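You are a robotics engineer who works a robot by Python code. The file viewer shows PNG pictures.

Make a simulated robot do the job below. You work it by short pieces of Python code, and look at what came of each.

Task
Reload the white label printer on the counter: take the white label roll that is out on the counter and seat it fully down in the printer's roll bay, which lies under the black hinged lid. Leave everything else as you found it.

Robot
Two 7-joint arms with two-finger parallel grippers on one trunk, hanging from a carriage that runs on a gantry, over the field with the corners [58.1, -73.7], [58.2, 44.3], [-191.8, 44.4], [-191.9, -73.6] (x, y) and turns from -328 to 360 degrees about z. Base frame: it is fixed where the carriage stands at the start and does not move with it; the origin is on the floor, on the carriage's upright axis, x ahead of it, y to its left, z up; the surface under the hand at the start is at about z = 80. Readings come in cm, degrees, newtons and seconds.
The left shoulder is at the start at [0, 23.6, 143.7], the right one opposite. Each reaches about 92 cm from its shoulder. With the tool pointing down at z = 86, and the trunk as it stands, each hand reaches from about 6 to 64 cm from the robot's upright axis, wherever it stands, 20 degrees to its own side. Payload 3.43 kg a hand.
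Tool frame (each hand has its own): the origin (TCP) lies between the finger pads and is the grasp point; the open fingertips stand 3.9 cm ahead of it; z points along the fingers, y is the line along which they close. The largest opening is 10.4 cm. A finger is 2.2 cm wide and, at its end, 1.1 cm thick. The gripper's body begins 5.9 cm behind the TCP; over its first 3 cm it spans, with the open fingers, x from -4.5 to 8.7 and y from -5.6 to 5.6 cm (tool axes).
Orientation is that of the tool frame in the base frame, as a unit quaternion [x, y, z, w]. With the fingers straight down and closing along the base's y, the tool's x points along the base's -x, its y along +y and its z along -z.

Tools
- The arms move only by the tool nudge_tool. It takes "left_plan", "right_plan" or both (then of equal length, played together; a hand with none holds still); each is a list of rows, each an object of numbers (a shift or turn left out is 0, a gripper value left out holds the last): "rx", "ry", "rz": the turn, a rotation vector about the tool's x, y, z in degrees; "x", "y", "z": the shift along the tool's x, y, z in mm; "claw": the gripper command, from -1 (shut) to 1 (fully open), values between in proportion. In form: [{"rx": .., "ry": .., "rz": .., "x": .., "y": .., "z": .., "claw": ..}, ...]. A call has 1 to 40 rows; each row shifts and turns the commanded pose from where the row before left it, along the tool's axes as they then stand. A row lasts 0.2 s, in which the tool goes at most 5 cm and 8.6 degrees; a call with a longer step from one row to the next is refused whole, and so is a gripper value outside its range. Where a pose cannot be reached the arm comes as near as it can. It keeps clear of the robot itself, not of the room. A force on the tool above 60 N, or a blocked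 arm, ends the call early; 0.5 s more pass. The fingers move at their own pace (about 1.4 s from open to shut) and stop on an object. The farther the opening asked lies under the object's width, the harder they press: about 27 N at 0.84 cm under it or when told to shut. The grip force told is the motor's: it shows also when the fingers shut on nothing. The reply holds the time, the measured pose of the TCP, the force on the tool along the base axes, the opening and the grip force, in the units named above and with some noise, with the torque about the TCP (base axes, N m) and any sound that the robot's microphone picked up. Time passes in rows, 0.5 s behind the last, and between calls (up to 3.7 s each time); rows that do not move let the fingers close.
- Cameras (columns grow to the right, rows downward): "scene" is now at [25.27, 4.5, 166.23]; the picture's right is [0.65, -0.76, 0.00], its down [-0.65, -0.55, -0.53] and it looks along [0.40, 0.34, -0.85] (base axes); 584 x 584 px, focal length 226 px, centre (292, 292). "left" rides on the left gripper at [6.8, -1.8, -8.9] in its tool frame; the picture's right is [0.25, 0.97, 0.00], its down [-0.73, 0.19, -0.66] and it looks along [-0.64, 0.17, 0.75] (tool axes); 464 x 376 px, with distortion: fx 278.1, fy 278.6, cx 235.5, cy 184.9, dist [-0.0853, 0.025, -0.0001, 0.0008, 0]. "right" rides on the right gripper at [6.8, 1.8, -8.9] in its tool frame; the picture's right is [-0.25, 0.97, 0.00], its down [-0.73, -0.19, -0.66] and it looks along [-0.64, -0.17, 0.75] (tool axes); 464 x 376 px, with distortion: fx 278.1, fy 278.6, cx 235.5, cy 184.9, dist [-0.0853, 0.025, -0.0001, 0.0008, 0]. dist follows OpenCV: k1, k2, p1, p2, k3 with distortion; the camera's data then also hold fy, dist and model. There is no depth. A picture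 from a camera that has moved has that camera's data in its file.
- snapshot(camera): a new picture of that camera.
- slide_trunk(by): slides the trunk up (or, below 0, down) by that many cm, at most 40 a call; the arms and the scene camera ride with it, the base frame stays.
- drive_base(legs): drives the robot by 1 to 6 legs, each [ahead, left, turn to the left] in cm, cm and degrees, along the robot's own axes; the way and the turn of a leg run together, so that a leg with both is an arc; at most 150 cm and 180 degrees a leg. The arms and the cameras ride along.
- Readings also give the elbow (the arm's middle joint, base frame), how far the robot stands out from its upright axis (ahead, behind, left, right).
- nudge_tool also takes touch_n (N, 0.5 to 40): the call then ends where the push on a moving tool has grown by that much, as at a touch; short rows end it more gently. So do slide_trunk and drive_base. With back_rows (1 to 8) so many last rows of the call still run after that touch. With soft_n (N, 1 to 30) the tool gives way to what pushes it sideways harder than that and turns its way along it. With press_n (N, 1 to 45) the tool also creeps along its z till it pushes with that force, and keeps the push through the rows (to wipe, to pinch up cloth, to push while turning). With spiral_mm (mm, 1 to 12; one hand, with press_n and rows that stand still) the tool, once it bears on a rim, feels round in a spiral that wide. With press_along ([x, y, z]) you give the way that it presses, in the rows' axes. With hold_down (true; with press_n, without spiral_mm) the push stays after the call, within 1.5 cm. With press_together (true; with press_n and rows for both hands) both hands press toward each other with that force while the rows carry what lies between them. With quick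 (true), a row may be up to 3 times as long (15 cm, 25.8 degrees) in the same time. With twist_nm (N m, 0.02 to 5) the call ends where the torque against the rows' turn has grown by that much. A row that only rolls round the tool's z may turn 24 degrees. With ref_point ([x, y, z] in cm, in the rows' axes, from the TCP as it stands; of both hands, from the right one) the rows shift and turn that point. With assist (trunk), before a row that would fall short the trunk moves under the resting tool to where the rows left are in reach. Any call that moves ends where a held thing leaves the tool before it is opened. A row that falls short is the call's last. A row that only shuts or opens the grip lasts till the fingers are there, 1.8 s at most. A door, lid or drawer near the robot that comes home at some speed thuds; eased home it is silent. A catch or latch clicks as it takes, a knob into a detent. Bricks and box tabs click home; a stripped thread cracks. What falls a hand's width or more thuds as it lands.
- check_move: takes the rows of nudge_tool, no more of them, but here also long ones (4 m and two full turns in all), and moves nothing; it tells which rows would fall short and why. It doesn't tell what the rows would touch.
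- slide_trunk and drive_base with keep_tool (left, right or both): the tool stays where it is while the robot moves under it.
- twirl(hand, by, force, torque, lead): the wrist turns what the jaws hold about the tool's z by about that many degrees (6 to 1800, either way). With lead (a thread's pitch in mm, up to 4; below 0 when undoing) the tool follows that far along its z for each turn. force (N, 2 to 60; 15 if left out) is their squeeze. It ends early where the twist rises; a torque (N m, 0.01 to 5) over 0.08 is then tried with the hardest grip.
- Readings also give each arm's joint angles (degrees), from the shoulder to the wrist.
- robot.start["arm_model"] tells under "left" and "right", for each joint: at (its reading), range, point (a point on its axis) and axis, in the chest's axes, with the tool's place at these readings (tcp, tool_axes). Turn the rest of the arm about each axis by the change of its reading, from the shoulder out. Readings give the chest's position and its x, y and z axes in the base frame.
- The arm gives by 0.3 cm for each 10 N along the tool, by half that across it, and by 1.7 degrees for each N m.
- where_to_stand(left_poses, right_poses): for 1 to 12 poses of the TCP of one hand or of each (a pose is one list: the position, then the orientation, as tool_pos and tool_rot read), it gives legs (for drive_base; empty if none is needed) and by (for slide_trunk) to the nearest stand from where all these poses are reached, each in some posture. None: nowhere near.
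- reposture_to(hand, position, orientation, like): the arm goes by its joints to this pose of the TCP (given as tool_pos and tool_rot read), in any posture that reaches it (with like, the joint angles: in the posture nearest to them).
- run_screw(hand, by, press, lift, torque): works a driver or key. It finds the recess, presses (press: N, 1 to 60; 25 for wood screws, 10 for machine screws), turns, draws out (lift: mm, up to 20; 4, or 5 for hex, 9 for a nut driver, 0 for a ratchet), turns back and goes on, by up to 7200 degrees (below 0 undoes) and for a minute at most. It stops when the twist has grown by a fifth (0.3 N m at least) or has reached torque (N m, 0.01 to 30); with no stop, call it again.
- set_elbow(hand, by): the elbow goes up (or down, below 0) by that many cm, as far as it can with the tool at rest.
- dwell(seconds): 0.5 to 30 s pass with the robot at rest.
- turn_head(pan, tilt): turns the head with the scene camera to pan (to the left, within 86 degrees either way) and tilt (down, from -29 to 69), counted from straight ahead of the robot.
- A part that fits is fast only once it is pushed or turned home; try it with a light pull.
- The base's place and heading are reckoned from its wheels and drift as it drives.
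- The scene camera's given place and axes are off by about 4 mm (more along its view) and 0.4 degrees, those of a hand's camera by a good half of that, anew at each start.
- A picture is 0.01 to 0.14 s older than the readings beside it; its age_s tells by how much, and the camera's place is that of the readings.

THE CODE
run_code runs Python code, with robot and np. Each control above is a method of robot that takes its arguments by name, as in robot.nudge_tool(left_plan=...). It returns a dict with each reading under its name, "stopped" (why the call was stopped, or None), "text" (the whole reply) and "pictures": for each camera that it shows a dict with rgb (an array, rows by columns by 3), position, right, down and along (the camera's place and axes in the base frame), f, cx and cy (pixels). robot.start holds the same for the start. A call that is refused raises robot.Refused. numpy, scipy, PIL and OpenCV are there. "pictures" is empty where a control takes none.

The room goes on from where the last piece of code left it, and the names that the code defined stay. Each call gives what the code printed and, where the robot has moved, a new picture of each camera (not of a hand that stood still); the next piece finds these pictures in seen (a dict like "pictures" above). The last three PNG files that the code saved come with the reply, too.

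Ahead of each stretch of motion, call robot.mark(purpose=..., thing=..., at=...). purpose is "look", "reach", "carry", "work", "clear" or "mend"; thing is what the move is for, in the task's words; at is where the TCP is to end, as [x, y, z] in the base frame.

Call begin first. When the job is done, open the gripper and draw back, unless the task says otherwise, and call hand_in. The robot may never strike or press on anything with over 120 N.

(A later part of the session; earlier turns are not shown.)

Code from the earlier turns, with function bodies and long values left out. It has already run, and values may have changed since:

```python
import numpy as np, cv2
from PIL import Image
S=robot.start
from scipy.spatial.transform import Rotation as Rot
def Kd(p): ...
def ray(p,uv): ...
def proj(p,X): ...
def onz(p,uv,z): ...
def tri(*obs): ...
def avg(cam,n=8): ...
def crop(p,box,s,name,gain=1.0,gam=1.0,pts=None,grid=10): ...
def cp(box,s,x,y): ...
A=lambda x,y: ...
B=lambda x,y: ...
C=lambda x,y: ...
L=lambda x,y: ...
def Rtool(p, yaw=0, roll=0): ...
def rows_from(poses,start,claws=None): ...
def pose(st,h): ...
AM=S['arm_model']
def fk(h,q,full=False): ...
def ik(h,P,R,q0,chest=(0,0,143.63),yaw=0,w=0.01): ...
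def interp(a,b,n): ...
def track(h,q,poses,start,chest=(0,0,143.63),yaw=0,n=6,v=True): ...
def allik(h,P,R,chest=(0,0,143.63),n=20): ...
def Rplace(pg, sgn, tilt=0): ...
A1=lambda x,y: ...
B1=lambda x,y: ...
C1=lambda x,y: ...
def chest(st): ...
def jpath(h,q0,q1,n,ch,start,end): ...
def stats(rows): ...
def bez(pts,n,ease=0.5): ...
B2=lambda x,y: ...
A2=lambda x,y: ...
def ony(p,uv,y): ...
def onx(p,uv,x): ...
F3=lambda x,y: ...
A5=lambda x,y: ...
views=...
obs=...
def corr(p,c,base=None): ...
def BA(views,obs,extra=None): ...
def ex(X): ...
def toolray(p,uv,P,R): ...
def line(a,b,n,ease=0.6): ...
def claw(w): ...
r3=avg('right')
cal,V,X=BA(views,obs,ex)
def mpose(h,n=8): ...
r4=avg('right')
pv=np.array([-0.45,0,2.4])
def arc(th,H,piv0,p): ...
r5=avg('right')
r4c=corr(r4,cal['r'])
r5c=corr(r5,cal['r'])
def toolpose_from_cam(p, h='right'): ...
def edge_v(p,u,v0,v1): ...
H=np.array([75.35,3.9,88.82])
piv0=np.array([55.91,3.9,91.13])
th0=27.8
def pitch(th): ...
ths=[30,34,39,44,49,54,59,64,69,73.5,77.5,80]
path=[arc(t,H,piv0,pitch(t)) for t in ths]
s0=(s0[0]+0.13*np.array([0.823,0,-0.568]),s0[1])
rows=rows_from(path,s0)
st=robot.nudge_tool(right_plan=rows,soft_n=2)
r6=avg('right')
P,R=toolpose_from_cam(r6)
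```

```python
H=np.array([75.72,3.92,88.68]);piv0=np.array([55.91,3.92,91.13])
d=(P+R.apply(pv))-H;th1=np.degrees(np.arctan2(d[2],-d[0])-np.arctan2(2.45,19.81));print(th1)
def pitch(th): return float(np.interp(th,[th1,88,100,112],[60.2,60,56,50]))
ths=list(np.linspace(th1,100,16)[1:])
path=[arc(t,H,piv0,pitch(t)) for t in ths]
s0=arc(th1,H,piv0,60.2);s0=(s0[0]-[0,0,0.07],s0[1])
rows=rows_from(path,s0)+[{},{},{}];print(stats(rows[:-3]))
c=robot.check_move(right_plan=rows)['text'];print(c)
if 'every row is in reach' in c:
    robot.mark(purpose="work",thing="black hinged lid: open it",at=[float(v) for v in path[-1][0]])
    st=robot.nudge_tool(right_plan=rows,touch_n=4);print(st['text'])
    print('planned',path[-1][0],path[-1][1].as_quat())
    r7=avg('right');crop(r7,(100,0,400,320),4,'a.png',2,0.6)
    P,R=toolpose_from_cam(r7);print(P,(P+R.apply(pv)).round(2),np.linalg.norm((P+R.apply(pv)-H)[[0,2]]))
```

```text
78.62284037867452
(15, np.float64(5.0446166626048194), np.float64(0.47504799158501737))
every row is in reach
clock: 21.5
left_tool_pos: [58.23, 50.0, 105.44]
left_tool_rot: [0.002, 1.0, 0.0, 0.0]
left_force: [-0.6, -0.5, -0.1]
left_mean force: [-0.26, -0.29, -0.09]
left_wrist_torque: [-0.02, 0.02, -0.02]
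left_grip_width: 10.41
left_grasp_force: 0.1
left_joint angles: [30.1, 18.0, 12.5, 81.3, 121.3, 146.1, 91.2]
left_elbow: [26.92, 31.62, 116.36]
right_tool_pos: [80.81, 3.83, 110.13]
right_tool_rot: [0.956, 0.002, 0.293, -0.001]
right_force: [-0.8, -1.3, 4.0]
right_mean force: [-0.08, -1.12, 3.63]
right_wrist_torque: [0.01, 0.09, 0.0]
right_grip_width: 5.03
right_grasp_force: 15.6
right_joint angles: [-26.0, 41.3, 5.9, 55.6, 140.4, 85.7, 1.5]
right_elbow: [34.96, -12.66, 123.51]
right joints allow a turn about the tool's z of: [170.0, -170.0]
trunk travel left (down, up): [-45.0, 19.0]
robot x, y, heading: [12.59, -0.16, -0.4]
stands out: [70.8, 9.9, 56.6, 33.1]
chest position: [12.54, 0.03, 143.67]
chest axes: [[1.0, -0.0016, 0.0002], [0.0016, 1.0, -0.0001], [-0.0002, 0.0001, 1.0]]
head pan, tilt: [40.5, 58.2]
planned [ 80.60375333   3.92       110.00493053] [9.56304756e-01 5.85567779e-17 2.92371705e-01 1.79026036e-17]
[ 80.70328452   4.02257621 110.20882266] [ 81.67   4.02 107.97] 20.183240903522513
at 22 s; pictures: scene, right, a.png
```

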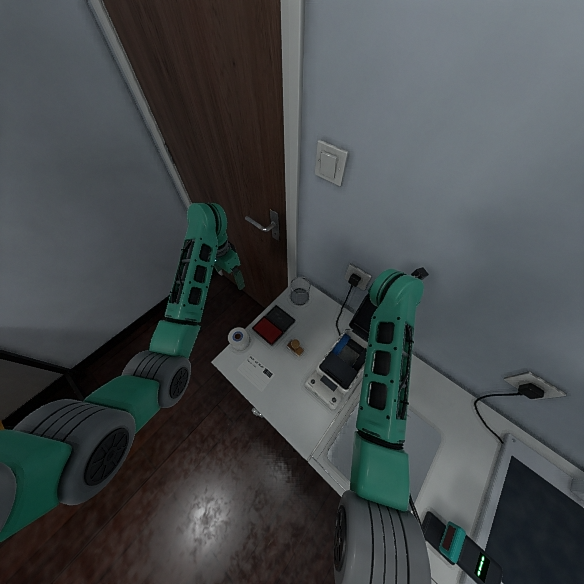

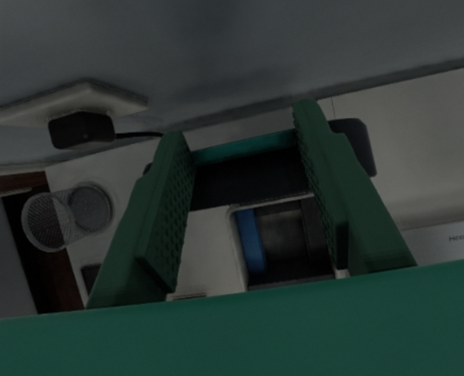

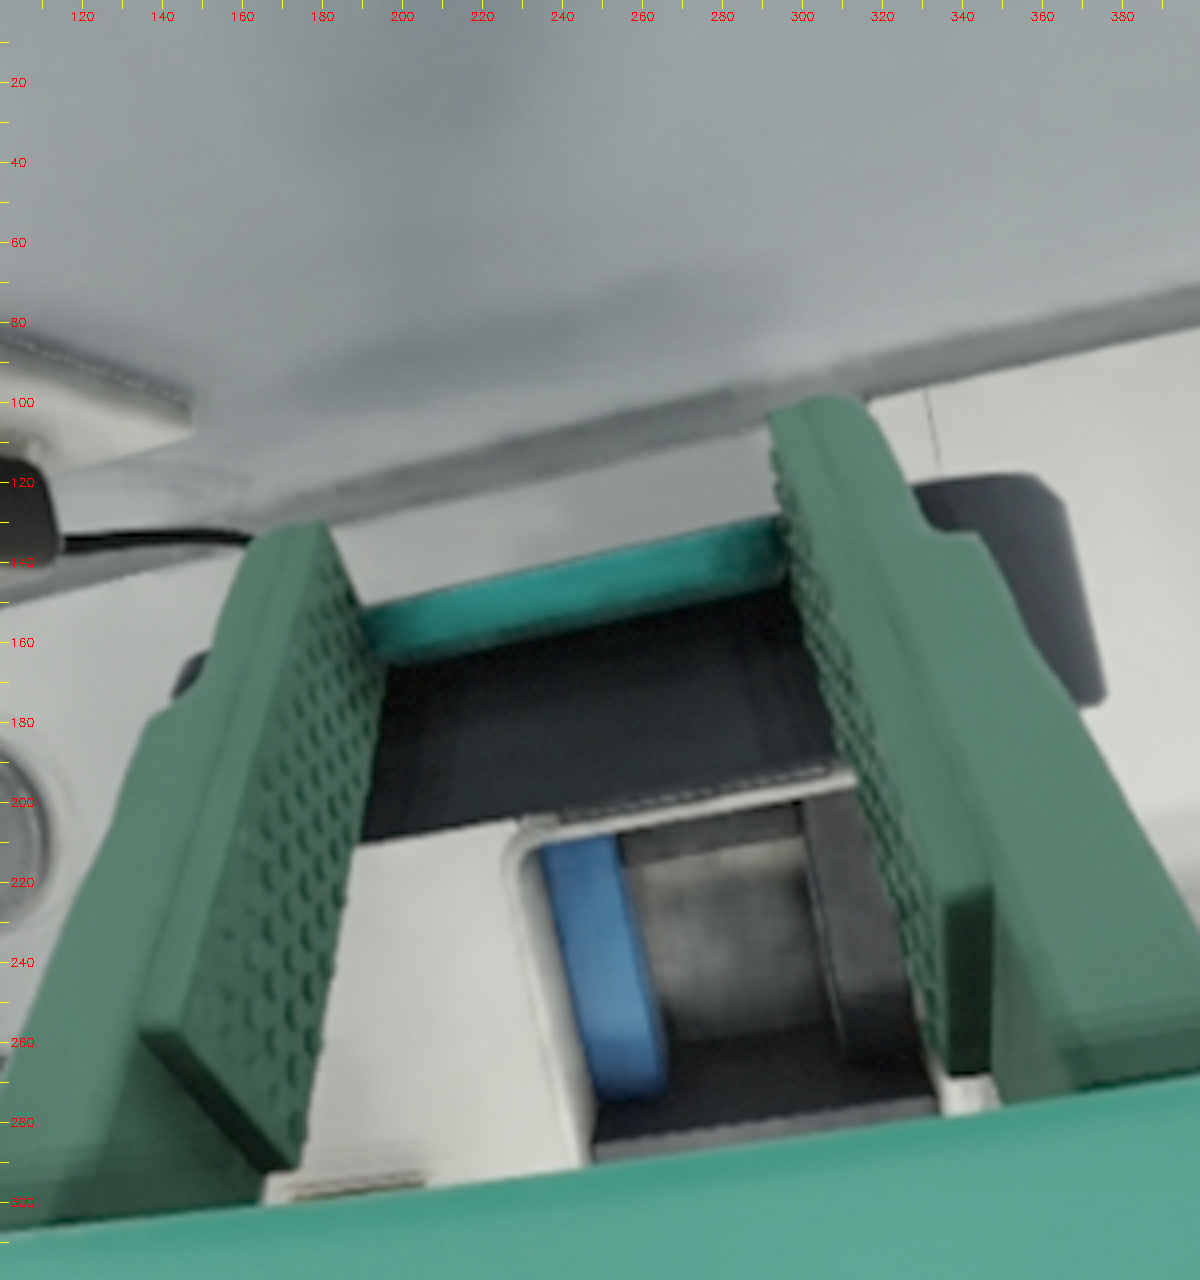

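```python
openpose=(P.copy(),R)
cmdR=(np.array([80.7,3.95,110.1]),Rtool(56,0,180))
a=(cmdR[0]-cmdR[1].apply([0,0,0.15]),cmdR[1])
b=(np.array([70.5,1.5,115.5]),Rtool(50,0,180))
pos=bez([a[0],a[0]+[-2,0,4.5],b[0]+[3,0.5,0],b[0]],8)
rot=line(a,b,8)
path=[a,a]+[(p,r) for p,(_,r) in zip(pos,rot)]
rows=rows_from(path,cmdR,[claw(6.4)]*2+[claw(6.8)]*8);rows[1]=dict(claw=claw(6.4));print(stats([rows[0]]+rows[2:]))
c=robot.check_move(right_plan=rows)['text'];print(c)
if 'every row is in reach' in c:
    robot.mark(purpose="clear",thing="black hinged lid",at=[float(v) for v in b[0]])
    st=robot.nudge_tool(right_plan=rows);print(st['text']);cmdR=b
    r8=avg('right');crop(r8,(100,0,400,320),4,'a.png',2,0.6)
    sc3=avg('scene');crop(sc3,(295,290,405,420),9,'b.png',1.5,0.6)
```

```text
(9, np.float64(19.76322462425116), np.float64(0.960937500000006))
every row is in reach
clock: 23.9
left_tool_pos: [58.18, 50.03, 105.44]
left_tool_rot: [0.002, 1.0, 0.0, 0.0]
left_force: [-0.7, 0.0, 0.0]
left_wrist_torque: [-0.01, 0.01, 0.01]
left_grip_width: 10.41
left_grasp_force: 0.1
left_joint angles: [30.1, 18.0, 12.5, 81.3, 121.3, 146.2, 91.2]
left_elbow: [26.92, 31.62, 116.36]
right_tool_pos: [70.44, 1.27, 115.52]
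right_tool_rot: [0.939, 0.005, 0.344, -0.002]
right_force: [1.0, 0.0, 0.1]
right_wrist_torque: [-0.02, -0.02, 0.0]
right_grip_width: 6.78
right_grasp_force: 0.2
right_joint angles: [-29.4, 14.7, 18.3, 86.6, 130.7, 100.6, -6.2]
right_elbow: [26.54, -15.85, 116.45]
right joints allow a turn about the tool's z of: [180.0, -170.0]
trunk travel left (down, up): [-45.0, 19.0]
robot x, y, heading: [12.59, -0.16, -0.4]
stands out: [61.0, 9.7, 56.7, 33.2]
chest position: [12.51, 0.05, 143.67]
chest axes: [[1.0, -0.0015, -0.0002], [0.0015, 1.0, 0.0], [0.0002, 0.0, 1.0]]
head pan, tilt: [40.5, 58.2]
at 24 s; pictures: scene, right, a.png, b.png
```

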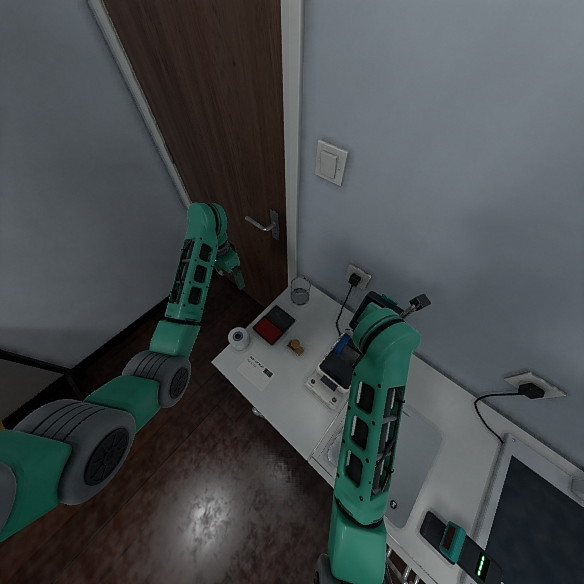

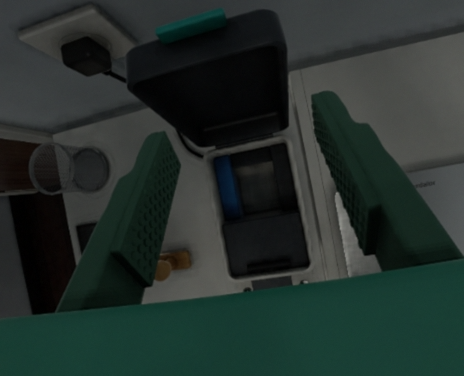

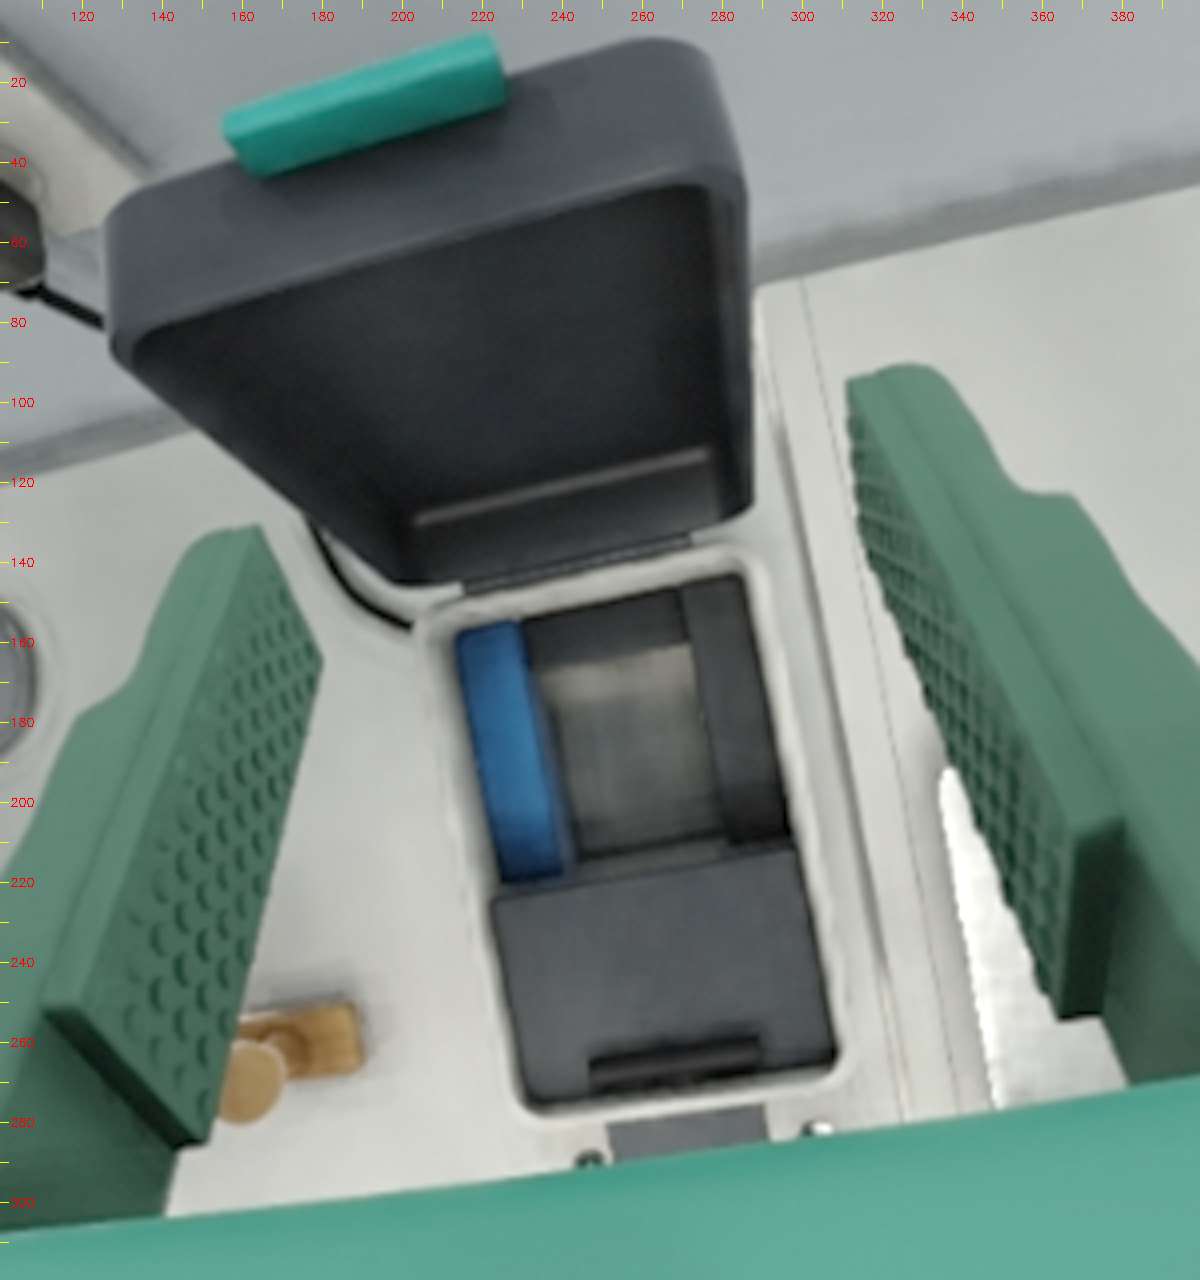

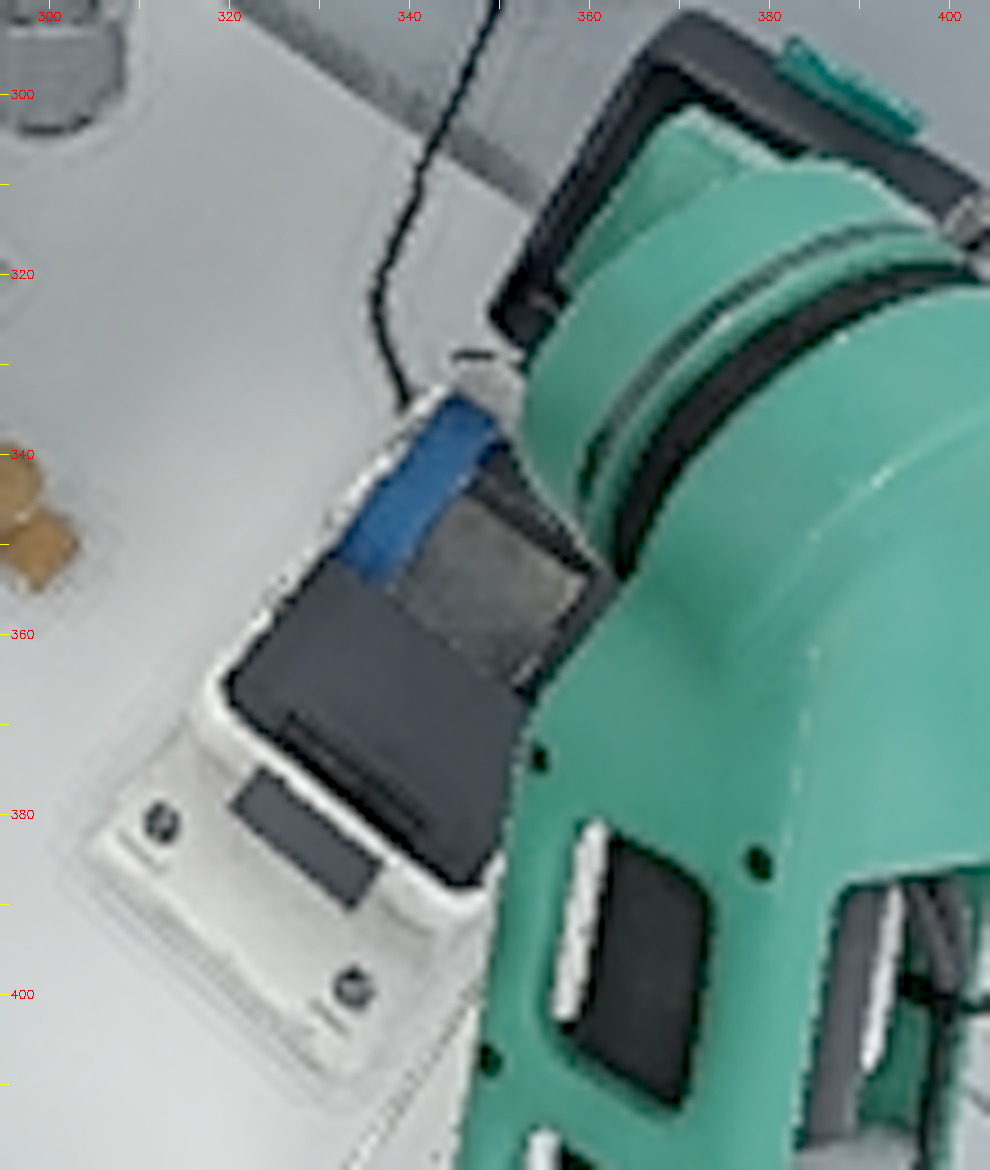

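```python
r8=avg('right',20)
crop(r8,(195,125,315,245),9,'a.png',3.2,0.6)
crop(r7,(220,180,340,300),9,'b.png',3.2,0.6)
crop(r6,(220,170,340,290),9,'c.png',3.2,0.6)
```

```text
at 24 s; pictures: a.png, b.png, c.png
```

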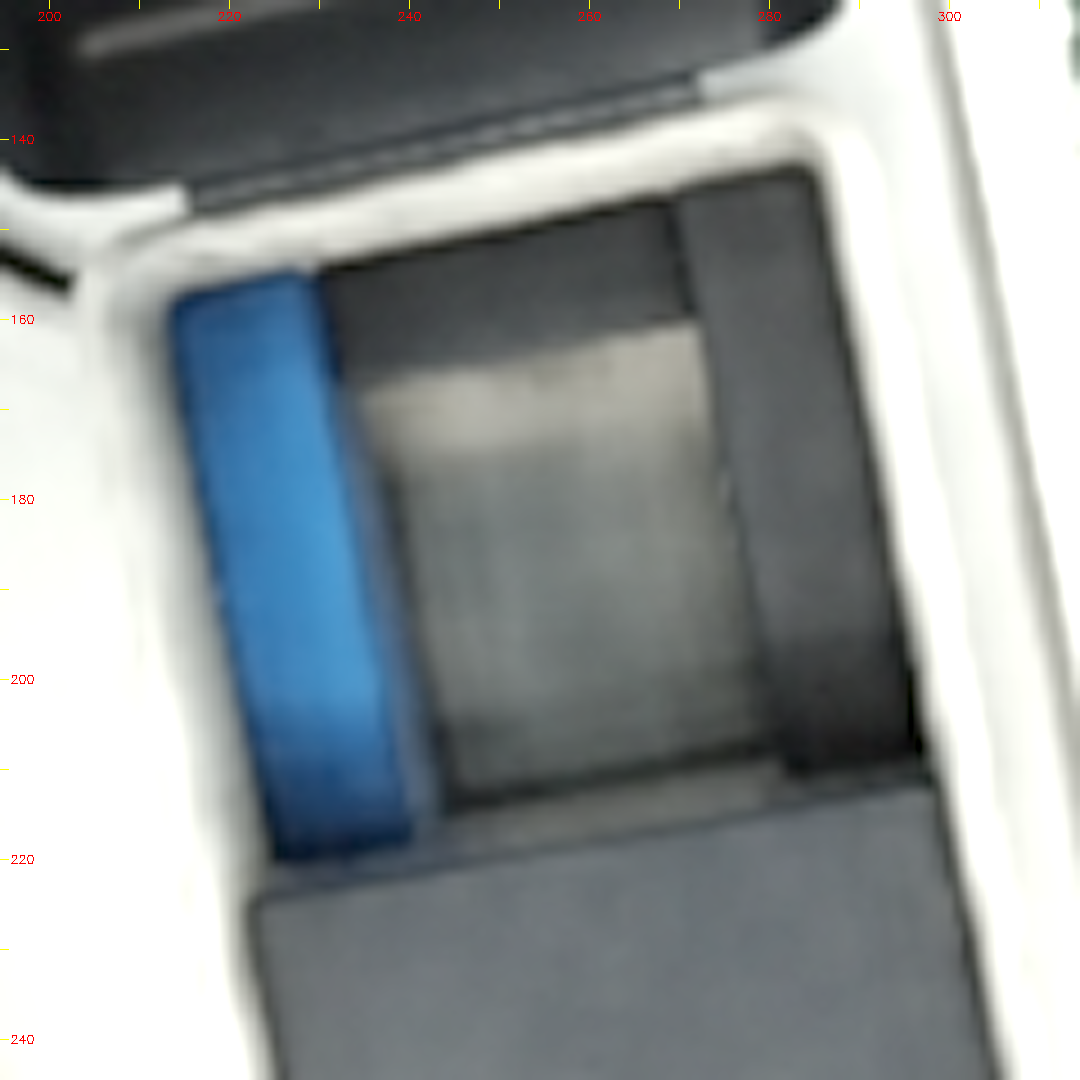

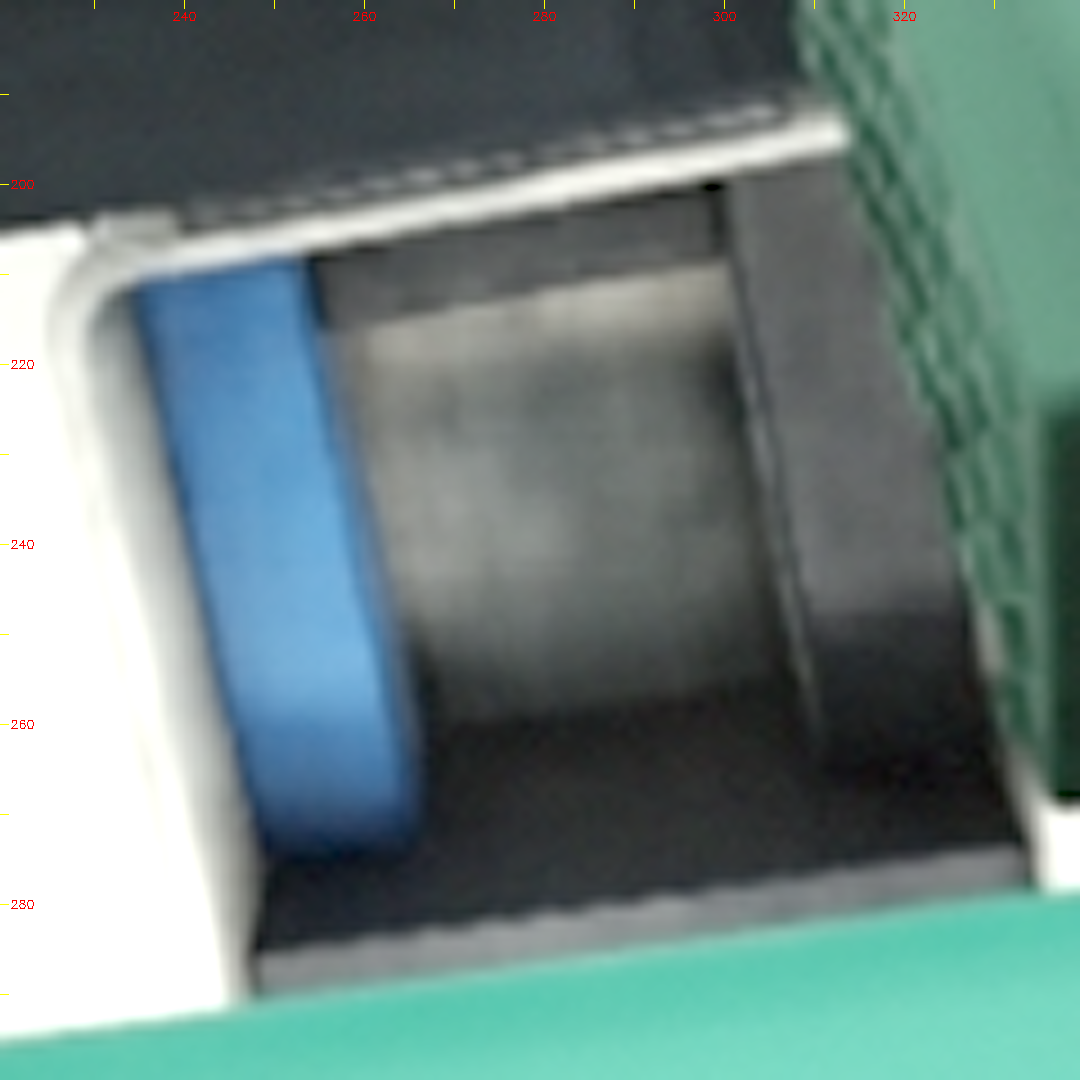

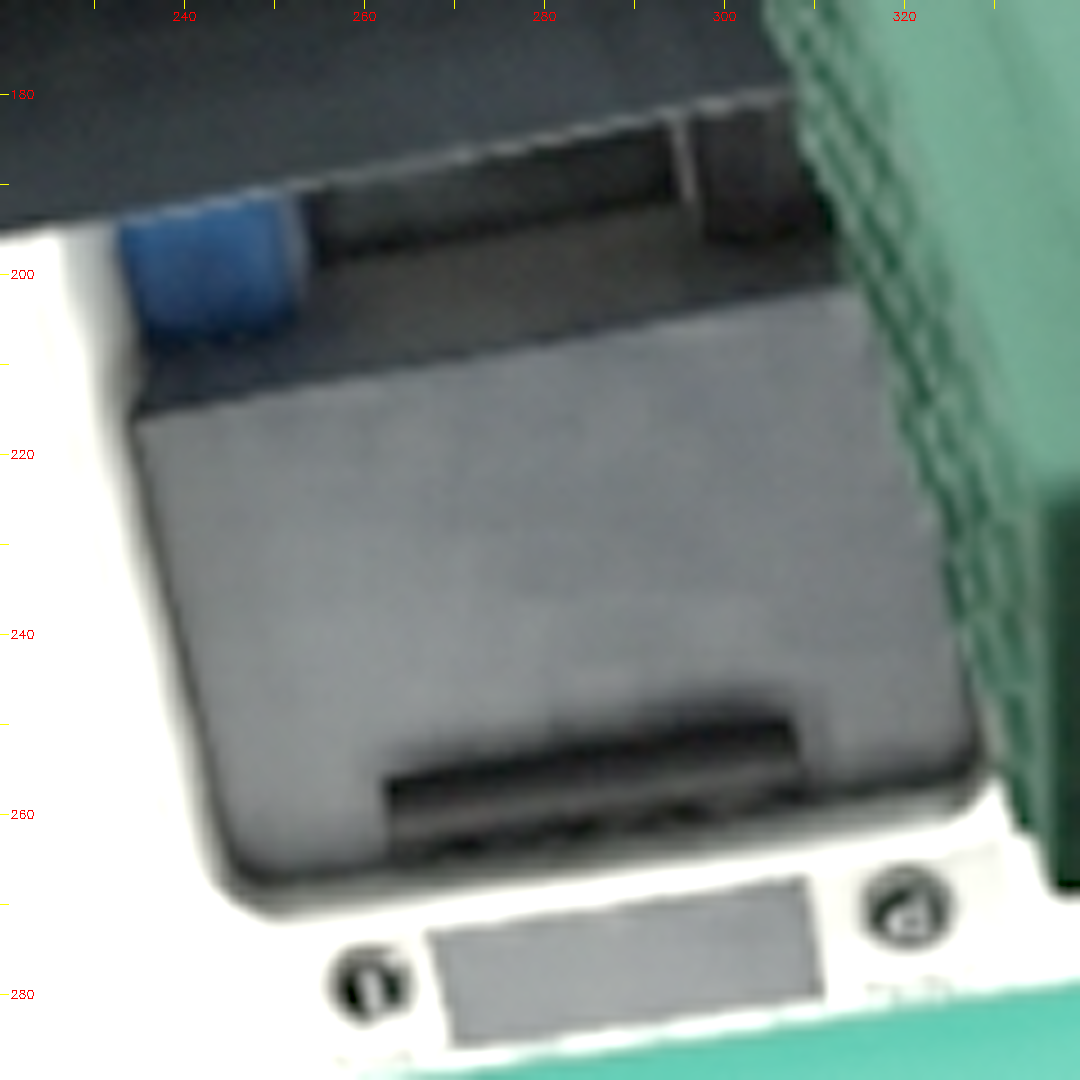

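```python
E8=lambda x,y:cp((195,125),9,x,y);E7=lambda x,y:cp((220,180),9,x,y);E6=lambda x,y:cp((220,170),9,x,y);A3=lambda x,y:cp((295,290),9,x,y)
views.update(r5=(r5,'r',1),r6=(r6,'r',1),r7=(r7,'r',1),r8=(r8,'r',1),sc3=(sc3,'s',1))
E5=lambda x,y:cp((180,160),6,x,y)
obs['power'].update(r5=E5(346,710),r6=E6(371,985));obs['print'].update(r6=E6(906,908))
obs['lipL'].update(r5=E5(388,622),r6=E6(451,1048));obs['lipR'].update(r5=E5(792,563),r6=E6(826,996))
obs['liprootL'].update(r5=E5(368,472),r6=E6(427,931));obs['liprootR'].update(r5=E5(761,405),r6=E6(808,876))
G8=lambda x,y:cp((100,0),4,x,y)
obs['knob']['r8']=G8(244,1081)
obs['deckL']=dict(r6=E6(130,421),r7=E7(247,957),r8=E8(247,903))
obs['deckR']=dict(r7=E7(1030,843),r8=E8(934,783))
obs['blkB']=dict(r7=E7(722,183),r8=E8(672,195))
obs['blkF']=dict(r6=E6(700,245),r8=E8(783,778),r7=E7(822,778))
obs['bluF']=dict(r6=E6(303,328),r7=E7(420,846),r8=E8(415,838))
cal,V,X=BA(views,obs,ex)
def edgey(*o):
    A_=np.zeros((2,2));b=np.zeros(2)
    for v,uv in o:
        oo,r=ray(V[v],uv);oo=oo[[0,2]];r=r[[0,2]]/np.linalg.norm(r[[0,2]]);M=np.eye(2)-np.outer(r,r);A_+=M;b+=M@oo
    return np.linalg.solve(A_,b).round(2)
print('deck edge',edgey(('r6',E6(500,350)),('r7',E7(600,905)),('r8',E8(600,838)),('sc3',A3(450,645))))
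print('floor front',edgey(('r6',E6(480,235)),('r7',E7(600,700)),('r8',E8(600,782))))
print('floor back',edgey(('r7',E7(540,295)),('r8',E8(520,355)),('sc3',A3(525,532))))
print('back wall top',edgey(('r7',E7(520,218)),('r8',E8(500,232))))
print('floor band',edgey(('r7',E7(540,350)),('r8',E8(520,450))))
for v in ['r6','r7','r8']: print(v,V[v]['position'].round(2))
for z in [81,83,85,86,87,88]:
    print(z,'blue in top',onz(V['r8'],E8(365,560),z).round(2),onz(V['r7'],E7(360,520),z).round(2),'blue foot',onz(V['r8'],E8(415,600),z).round(2),'blk in',onz(V['r8'],E8(735,540),z).round(2),onz(V['r7'],E7(765,500),z).round(2))
```

```text
{'s': array([ 0.04,  0.07,  0.01, -0.4 ,  0.05, -0.28]), 'r': array([-0.16, -0.22,  0.51,  0.03, -0.08, -0.  ]), 'l': array([ 0.04, -0.06, -0.53,  0.04, -0.1 ,  0.17])} [-0.08  0.01 -0.01] 26.708437052361074
print [53.38 -0.61 83.94] {'sc0': [0.2, 0.1], 'r0': [0.1, 0.3], 'sc1': [0.0, -0.1], 'r2': [0.1, 0.6], 'sc2': [0.1, -0.2], 'r6': [-0.1, 0.0]}
power [53.34  8.19 83.94] {'sc0': [0.2, -0.0], 'r0': [0.2, -0.0], 'sc1': [0.1, 0.1], 'sc2': [-0.0, 0.2], 'r3': [-0.4, 0.1], 'r5': [0.3, -0.3], 'r6': [-0.1, 0.0]}
knob [59.14 20.91 85.9 ] {'sc0': [-0.1, 0.3], 'r0': [0.0, 0.2], 'sc1': [-0.1, -0.2], 'r2': [0.6, 0.4], 'r3': [-0.2, -0.6], 'r8': [-0.3, 0.0]}
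stampmark [57.98 21.3  80.04] {'r0': [-0.0, 0.2], 'r2': [-0.0, 0.1]}
lipL [54.5   6.56 88.03] {'r0': [0.1, 0.4], 'r2': [-0.2, 0.2], 'sc1': [-0.3, -0.0], 'sc0': [-0.4, -0.1], 'r3': [0.3, -0.2], 'r5': [0.5, 0.0], 'r6': [0.1, -0.0]}
lipR [54.52  1.04 88.03] {'r0': [-0.2, 0.2], 'r2': [0.1, -0.1], 'sc1': [-0.1, 0.3], 'r3': [-0.1, 0.1], 'r5': [-0.2, -0.1], 'r6': [-0.0, 0.0]}
tabBL [56.61  6.25 91.4 ] {'r0': [-0.1, -0.5], 'r2': [-0.4, -0.2], 'sc1': [0.2, -0.1], 'r3': [0.3, 0.1]}
tabBR [56.64  1.28 91.39] {'r0': [0.6, -0.3], 'r2': [0.4, -0.0], 'sc1': [0.1, -0.0], 'r3': [-0.1, -0.1]}
tabFL [55.38  6.36 90.82] {'r0': [-0.3, -0.3], 'r2': [-0.5, -0.2], 'sc1': [-0.2, 0.2], 'r3': [0.3, -0.2]}
tabFR [55.4   1.28 90.84] {'r0': [-0.2, -0.1], 'r2': [-0.1, -0.1], 'sc1': [0.2, -0.1], 'r3': [-0.1, 0.3]}
roll [47.34 39.18 85.54] {'sc0': [-0.1, -0.0], 'l0': [-0.0, 0.1], 'sc1': [0.0, 0.1]}
redFR [54.26 28.77 81.21] {'sc0': [-0.1, -0.5], 'l0': [-0.3, -0.4], 'sc1': [-0.1, -0.3], 'r2': [0.4, 0.0]}
redBR [60.61 28.8  81.21] {'sc0': [0.1, -0.3], 'l0': [0.3, -0.6], 'sc1': [0.2, -0.0], 'r2': [-0.2, -0.5], 'l1': [0.0, -0.4]}
inkBR [68.01 28.52 80.62] {'sc0': [-0.1, -0.1], 'sc1': [0.1, -0.0], 'r2': [0.1, 0.3], 'l1': [-0.1, 0.2]}
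inkBL [68.1  39.21 80.62] {'sc0': [-0.1, 0.3], 'sc1': [-0.1, 0.2], 'l0': [0.1, 0.9]}
dot [64.22 31.91 80.12] {'sc0': [0.2, 0.5], 'r2': [-0.3, 0.3], 'l1': [0.1, 0.4]}
bar [45.72 22.75 79.7 ] {'sc0': [-0.0, 0.1], 'sc1': [0.1, -0.1], 'r2': [0.0, 0.1]}
T [ 42.74 -28.04  83.28] {'r0': [0.0, 0.0], 'sc2': [-0.0, 0.0]}
zero [ 42.96 -18.83  83.4 ] {'r0': [-0.2, 0.1], 'sc2': [-0.1, -0.1]}
H [ 65.3 -17.6  83.4] {'r0': [1.1, -0.2], 'r1': [-0.3, -0.2], 'sc2': [0.3, 0.0]}
seam [86.65 -4.36 79.98] {'r0': [-0.3, -0.3], 'r1': [-0.1, 0.6], 'sc2': [-0.3, -0.0]}
cBL [86.58 41.52 79.7 ] {'l0': [-0.2, -0.2], 'l1': [0.2, 0.2]}
cFL [34.62 41.69 79.7 ] {'sc0': [0.1, -0.2], 'sc1': [-0.1, 0.1]}
liprootL [56.58  6.52 88.25] {'r2': [-0.7, -0.0], 'r3': [0.1, 0.1], 'r5': [0.5, -0.1], 'r6': [0.1, -0.0]}
liprootR [56.62  1.05 88.26] {'r2': [0.4, -0.2], 'r3': [-0.1, 0.0], 'r5': [-0.2, 0.2], 'r6': [-0.4, -0.1]}
deckL [64.86  9.27 87.75] {'r6': [-0.3, -0.0], 'r7': [0.3, -0.0], 'r8': [-0.0, 0.1]}
deckR [64.97 -1.61 87.82] {'r7': [-0.5, 0.2], 'r8': [0.5, -0.2]}
blkB [74.53  0.76 86.68] {'r7': [0.2, -0.1], 'r8': [-0.3, 0.1]}
blkF [65.1   0.79 84.98] {'r6': [0.3, 0.4], 'r8': [-0.4, -0.1], 'r7': [0.1, -0.3]}
bluF [65.17  6.8  85.6 ] {'r6': [-0.1, -0.1], 'r7': [0.1, 0.0], 'r8': [-0.0, 0.1]}
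deck edge [64.9  87.61]
floor front [64.99 80.78]
floor back [72.6  82.75]
back wall top [74.53 86.62]
floor band [71.22 81.2 ]
r6 [ 75.06   2.37 121.49]
r7 [ 81.58   2.41 120.87]
r8 [ 70.06  -0.19 126.13]
81 blue in top [69.79  7.54 81.  ] [68.84  7.29 81.  ] blue foot [68.91  6.77 81.  ] blk in [68.93  0.88 81.  ] [68.08  0.75 81.  ]
83 blue in top [69.81  7.2  83.  ] [69.48  7.04 83.  ] blue foot [68.96  6.46 83.  ] blk in [68.98  0.84 83.  ] [68.76  0.83 83.  ]
85 blue in top [69.82  6.86 85.  ] [70.12  6.8  85.  ] blue foot [69.01  6.16 85.  ] blk in [69.03  0.79 85.  ] [69.44  0.91 85.  ]
86 blue in top [69.82  6.69 86.  ] [70.44  6.67 86.  ] blue foot [69.04  6.   86.  ] blk in [69.05  0.77 86.  ] [69.78  0.96 86.  ]
87 blue in top [69.83  6.52 87.  ] [70.76  6.55 87.  ] blue foot [69.06  5.85 87.  ] blk in [69.08  0.74 87.  ] [70.11  1.   87.  ]
88 blue in top [69.84  6.35 88.  ] [71.08  6.43 88.  ] blue foot [69.09  5.69 88.  ] blk in [69.1   0.72 88.  ] [70.45  1.04 88.  ]
at 24 s; pictures: none, as the robot has not moved
```

```python
def rect(p,z,xr=(62,77),yr=(-3,11),s=40,gain=3.2,gam=0.6):
    xs=np.arange(xr[1],xr[0],-1/s);ys=np.arange(yr[1],yr[0],-1/s)
    G=np.stack(np.meshgrid(xs,ys,indexing='ij'),-1).reshape(-1,2)
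    uv=proj(p,np.c_[G,np.full(len(G),z)]).reshape(len(xs),len(ys),2).astype(np.float32)
    im=cv2.remap(p['rgb'].astype(np.float32),uv[...,0],uv[...,1],cv2.INTER_CUBIC)
    im=(np.clip(im*gain/255,0,1)**gam*255).astype(np.uint8).copy()
    for x in range(int(np.ceil(xr[0])),int(xr[1])):
        v=int((xr[1]-x)*s);cv2.line(im,(0,v),(12,v),(255,0,0),1);cv2.putText(im,str(x),(14,v+4),0,.4,(255,0,0),1)
    for y in range(int(np.ceil(yr[0])),int(yr[1])):
        u=int((yr[1]-y)*s);cv2.line(im,(u,0),(u,12),(255,0,0),1);cv2.putText(im,str(y),(u-4,24),0,.4,(255,0,0),1)
    return im
Image.fromarray(np.vstack([np.hstack([rect(V[v],z,gain=g) for v,g in (('r7',3.2),('r8',3.2),('sc3',1.8))]) for z in (86.5,80.8)])).save('a.png')
print('black top front',edgey(('r7',E7(880,612)),('r8',E8(830,650))))
print('blue highlight end',edgey(('r7',E7(310,700)),('r8',E8(320,740))))
print('blue outer',[ony(V[v],uv,9.27) for v,uv in (('r8',E8(215,580)),('r7',E7(190,520)))])
print('black outer',[ony(V[v],uv,-1.63) for v,uv in (('r8',E8(885,520)),)])
```

```text
black top front [66.88 83.48]
blue highlight end [66.89 83.55]
blue outer [array([69.96,  9.27, 85.74]), array([70.6 ,  9.27, 85.23])]
black outer [array([68.91, -1.63, 85.22])]
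at 24 s; pictures: a.png
```

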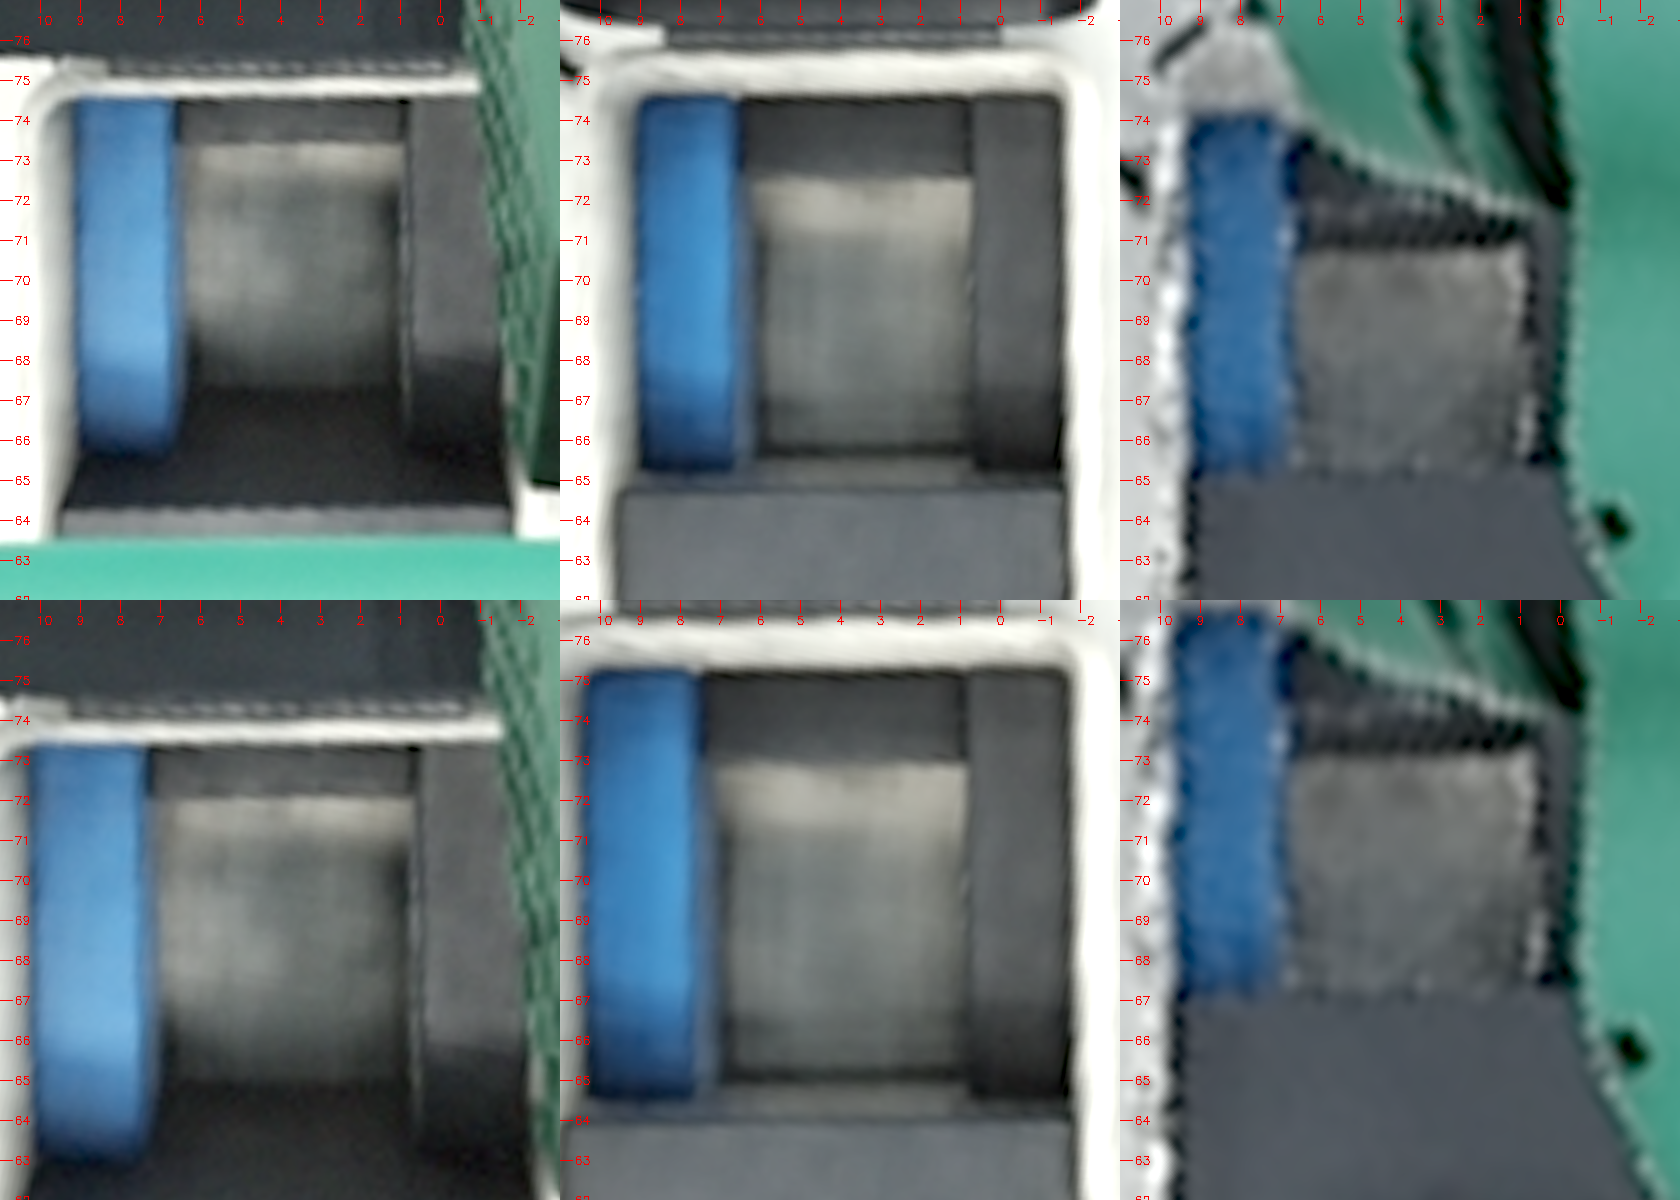

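```python
ch=chest(st);qL=np.array(st['left_joint angles']);qR=np.array(st['right_joint angles'])
rollc=np.array([47.34,39.18,85.54])
for yawg in (-60,-30,0,30,60):
    Rg=Rtool(90,yawg,0);q,e=track('left',qL,[(rollc+[0,0,9],Rg),(rollc,Rg)],pose(st,'left'),ch,v=False);print('grasp',yawg,q.round(0),round(e,2))
qg,_=track('left',qL,[(rollc,Rtool(90,0,0))],pose(st,'left'),ch,v=False)
c=np.array([52,17,101.])
for yaw in (20,35):
  ax=Rot.from_euler('z',yaw,degrees=True).apply([0,1,0])
  for roll in range(-180,180,30):
    RL=Rtool(0,yaw-90,roll);PL=c+ax*2.9
    q,e=track('left',qg,[(rollc+[0,0,6],Rtool(90,0,0)),(PL,RL)],(rollc,Rtool(90,0,0)),ch,n=10,v=False)
    RR=Rtool(60,yaw,180)
    print(yaw,roll,q.round(0),round(e,2),'finger angle',np.degrees(np.arccos(abs(RL.apply([0,1,0])@RR.apply([0,0,1])))).round(0),'cam',RL.apply([1,0,0]).round(1),'turn',np.degrees((Rtool(90,0,0).inv()*RL).magnitude()).round(0))
  RR=Rtool(60,yaw,180)
  track('right',qR,[(c-RR.apply([0,0,11]),RR),(c-RR.apply([0,0,4.5]),RR),([66,3.85,99],Rtool(65,0,180)),([67,3.85,88.3],Rtool(65,0,180))],pose(st,'right'),ch)
```

```text
grasp -60 [ 24.  -6.   1.  94. 145. 109.  61.] 0.0
grasp -30 [ 24.  -7.   4.  93. 145. 108.  91.] 0.0
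grasp 0 [ 24.  -6.   0.  95. 145. 109. 121.] 0.0
grasp 30 [ 24.  -6.   1.  94. 145. 109. 151.] 0.0
grasp 60 [ 28.   2. -13. 102. 143. 116. 170.] 3.42
20 -180 [ 42. -33.  92.   4. 162. 162. 159.] 18.48 finger angle 60.0 cam [-0. -0.  1.] turn 132.0
20 -150 [ 42. -33.  92.   4. 162. 162. 129.] 18.48 finger angle 90.0 cam [-0.5 -0.2  0.9] turn 114.0
20 -120 [ 33.  10. -24. 105. 162. 162. 126.] 21.41 finger angle 60.0 cam [-0.8 -0.3  0.5] turn 100.0
20 -90 [ 33.  10. -24. 105. 162. 162.  96.] 21.41 finger angle 30.0 cam [-0.9 -0.3 -0. ] turn 92.0
code30:14: RuntimeWarning: invalid value encountered in arccos
  print(yaw,roll,q.round(0),round(e,2),'finger angle',np.degrees(np.arccos(abs(RL.apply([0,1,0])@RR.apply([0,0,1])))).round(0),'cam',RL.apply([1,0,0]).round(1),'turn',np.degrees((Rtool(90,0,0).inv()*RL).magnitude()).round(0))
20 -60 [ 33.  10. -24. 105. 162. 162.  66.] 21.41 finger angle nan cam [-0.8 -0.3 -0.5] turn 90.0
20 -30 [ 42. -33.  92.   4. 162. 162.   9.] 18.48 finger angle 30.0 cam [-0.5 -0.2 -0.9] turn 97.0
20 0 [ 33.  10. -24. 105. 162. 162.   6.] 21.41 finger angle 60.0 cam [ 0.  0. -1.] turn 109.0
20 30 [ 33.  10. -24. 105. 162. 162. -24.] 21.41 finger angle 90.0 cam [ 0.5  0.2 -0.9] turn 126.0
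20 60 [ -1. -14. -24. 101. 143. -64. 170.] 21.07 finger angle 60.0 cam [ 0.8  0.3 -0.5] turn 145.0
20 90 [ 18.  -1. -24.  91. 130. -95. 170.] 14.26 finger angle 30.0 cam [ 0.9  0.3 -0. ] turn 166.0
20 120 [ 40.  53. -24.   4. 162. 162. 170.] 23.79 finger angle nan cam [0.8 0.3 0.5] turn 173.0
20 150 [ 48. -40.  93.   4. 162. 162. 170.] 20.16 finger angle 30.0 cam [0.5 0.2 0.9] turn 152.0
[ 46.8  15.1 110.5] [-55.  -1.  19. 102. 124. 117.  -9.] 0.0
[ 49.9  16.2 104.9] [-53.   2.  15.  95. 132. 104.  -2.] 0.0
[66.   3.8 99. ] [-32.  15.  11.  75. 138.  95.   3.] 0.0
[67.   3.8 88.3] [-31.  21.   3.  59. 145.  74.  15.] 0.0
35 -180 [ 56. -42.  93.   4. 162. 162. 152.] 22.61 finger angle 60.0 cam [-0. -0.  1.] turn 142.0
35 -150 [ 56. -42.  93.   4. 162. 162. 122.] 22.61 finger angle 90.0 cam [-0.4 -0.3  0.9] turn 123.0
35 -120 [ 56. -42.  93.   4. 162. 162.  92.] 22.61 finger angle 60.0 cam [-0.7 -0.5  0.5] turn 107.0
35 -90 [ 42.  -1. -24. 120. 162. 162. 101.] 24.73 finger angle 30.0 cam [-0.8 -0.6 -0. ] turn 95.0
35 -60 [ 42.  -1. -24. 120. 162. 162.  71.] 24.73 finger angle nan cam [-0.7 -0.5 -0.5] turn 90.0
35 -30 [ 42.  -1. -24. 120. 162. 162.  41.] 24.73 finger angle 30.0 cam [-0.4 -0.3 -0.9] turn 93.0
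35 0 [ 42.  -1. -24. 120. 162. 162.  11.] 24.73 finger angle 60.0 cam [ 0.  0. -1.] turn 102.0
35 30 [-19. -29. -24. 123. 162. -25. 170.] 18.96 finger angle 90.0 cam [ 0.4  0.3 -0.9] turn 117.0
35 60 [ -2. -20. -24. 110. 144. -53. 170.] 15.31 finger angle 60.0 cam [ 0.7  0.5 -0.5] turn 135.0
35 90 [ 18. -12. -24. 105. 128. -80. 170.] 10.18 finger angle 30.0 cam [ 0.8  0.6 -0. ] turn 155.0
35 120 [ 28.  -8. -23. 110. 122. -99. 169.] 6.68 finger angle nan cam [0.7 0.5 0.5] turn 176.0
35 150 [ 63. -48.  93.   4. 162. 162. 170.] 23.03 finger angle 30.0 cam [0.4 0.3 0.9] turn 162.0
[ 47.5  13.8 110.5] [-50.  -4.  18. 107. 136. 112. -24.] 0.0
[ 50.2  15.7 104.9] [-49.  -0.  14.  98. 142. 100. -18.] 0.0
[66.   3.8 99. ] [-32.  15.   9.  76. 138.  95.   3.] 0.0
[67.   3.8 88.3] [-31.  22.   2.  60. 145.  74.  14.] 0.0
at 24 s; pictures: none, as the robot has not moved
```

```python
def margin(h,q):
    lo,hi=np.array(AM[h]['range']).T;return np.minimum(q-lo,hi-q)[[0,4,5,6]].min()
def Rright(zL,al):
    d=np.array([0,0,-1.]);d=d-zL*(d@zL);d/=np.linalg.norm(d)
    z=Rot.from_rotvec(-zL*np.radians(-al)).apply(d)
    return Rot.from_matrix(np.stack([np.cross(zL,z),zL,z],1))
print(Rright(np.array([0,-1.,0]),30).as_quat(),Rtool(60,0,180).as_quat())
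qins=np.array([-31,21,3,59,145,74,15.])
res=[]
for c in ([54,20,100],[56,26,98],[54,14,100]):
  c=np.array(c,float)
  for psi in (-30,-15,0,15):
    for pL in (0,15,30,45):
      zL=Rtool(pL,psi).apply([0,0,1])
      RL=Rtool(pL,psi,90);ql,el=ik('left',c-zL*2.9,RL,[20,-10,5,90,150,70,60],ch)
      if el>0.2: continue
      for al in (15,35,55):
        RR=Rright(zL,al);qr,er=ik('right',c-RR.apply([0,0,4.5]),RR,[-50,0,15,95,140,105,-40],ch)
        if er<0.2: res.append((min(margin('right',qr),164-ql[4]),c,psi,pL,al,ql.round(0),qr.round(0)))
res.sort(key=lambda r:-r[0])
for r in res[:25]: print(r)
```

```text
[0.96592583 0.         0.25881905 0.        ] [9.65925826e-01 5.91458986e-17 2.58819045e-01 1.58480958e-17]
(np.float64(19.71247301212074), array([ 54.,  14., 100.]), -30, 0, 15, array([  7., -37.,   7., 102., 124., -47., 165.]), array([-40.,   9.,  17.,  85., 144., 120., -60.]))
(np.float64(18.49042198386539), array([ 54.,  14., 100.]), 15, 15, 15, array([-40., -29.,  -0., 114.,  87.,  64., 159.]), array([ -33.,   28.,   18.,   56.,  146.,  141., -119.]))
(np.float64(18.480221283302654), array([ 54.,  20., 100.]), -30, 0, 15, array([ 23., -55.,  50.,  73., 124., -66., 170.]), array([-45.,  18.,  14.,  77., 146., 116., -53.]))
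(np.float64(16.65767172674512), array([ 54.,  14., 100.]), 15, 30, 15, array([-36., -30.,   4., 120., 110.,  69., 135.]), array([ -32.,   49.,    5.,   34.,  147.,  144., -122.]))
(np.float64(15.31932586838684), array([ 54.,  20., 100.]), -15, 0, 15, array([  8., -39.,   4., 106., 135., -34., 148.]), array([-43.,  19.,  14.,  75., 149., 117., -70.]))
(np.float64(13.840304934349433), array([ 54.,  14., 100.]), 0, 15, 15, array([-28., -35.,  -4., 120.,  98.,  33., 161.]), array([ -33.,   23.,   16.,   65.,  150.,  137., -101.]))
(np.float64(13.423436936403846), array([56., 26., 98.]), -30, 0, 15, array([ 33., -53.,  71.,  42., 126., -79., 170.]), array([-47.,  32.,   7.,  62., 151., 104., -45.]))
(np.float64(11.423671859516531), array([ 54.,  20., 100.]), 15, 15, 15, array([-27., -34.,  -2., 119.,  91.,  49., 162.]), array([ -38.,   40.,    8.,   49.,  153.,  131., -109.]))
(np.float64(10.85178775236946), array([ 54.,  14., 100.]), 0, 30, 15, array([-25., -36.,   3., 124., 133.,  46., 120.]), array([ -30.,   38.,    9.,   47.,  153.,  143., -106.]))
(np.float64(10.086320570913756), array([ 54.,  14., 100.]), -15, 15, 15, array([-11., -64.,  45.,  93., 101.,  -5., 170.]), array([-33.,  19.,  15.,  72., 154., 131., -82.]))
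(np.float64(9.855015081217488), array([56., 26., 98.]), -15, 0, 15, array([ 23., -32.,   5.,  98., 125., -49., 164.]), array([-46.,  33.,   7.,  60., 154., 105., -62.]))
(np.float64(8.286425011929367), array([ 54.,  20., 100.]), 0, 15, 15, array([-11., -37.,  -7., 124., 112.,  14., 153.]), array([-38.,  34.,   9.,  58., 156., 128., -92.]))
at 24 s; pictures: none, as the robot has not moved
```

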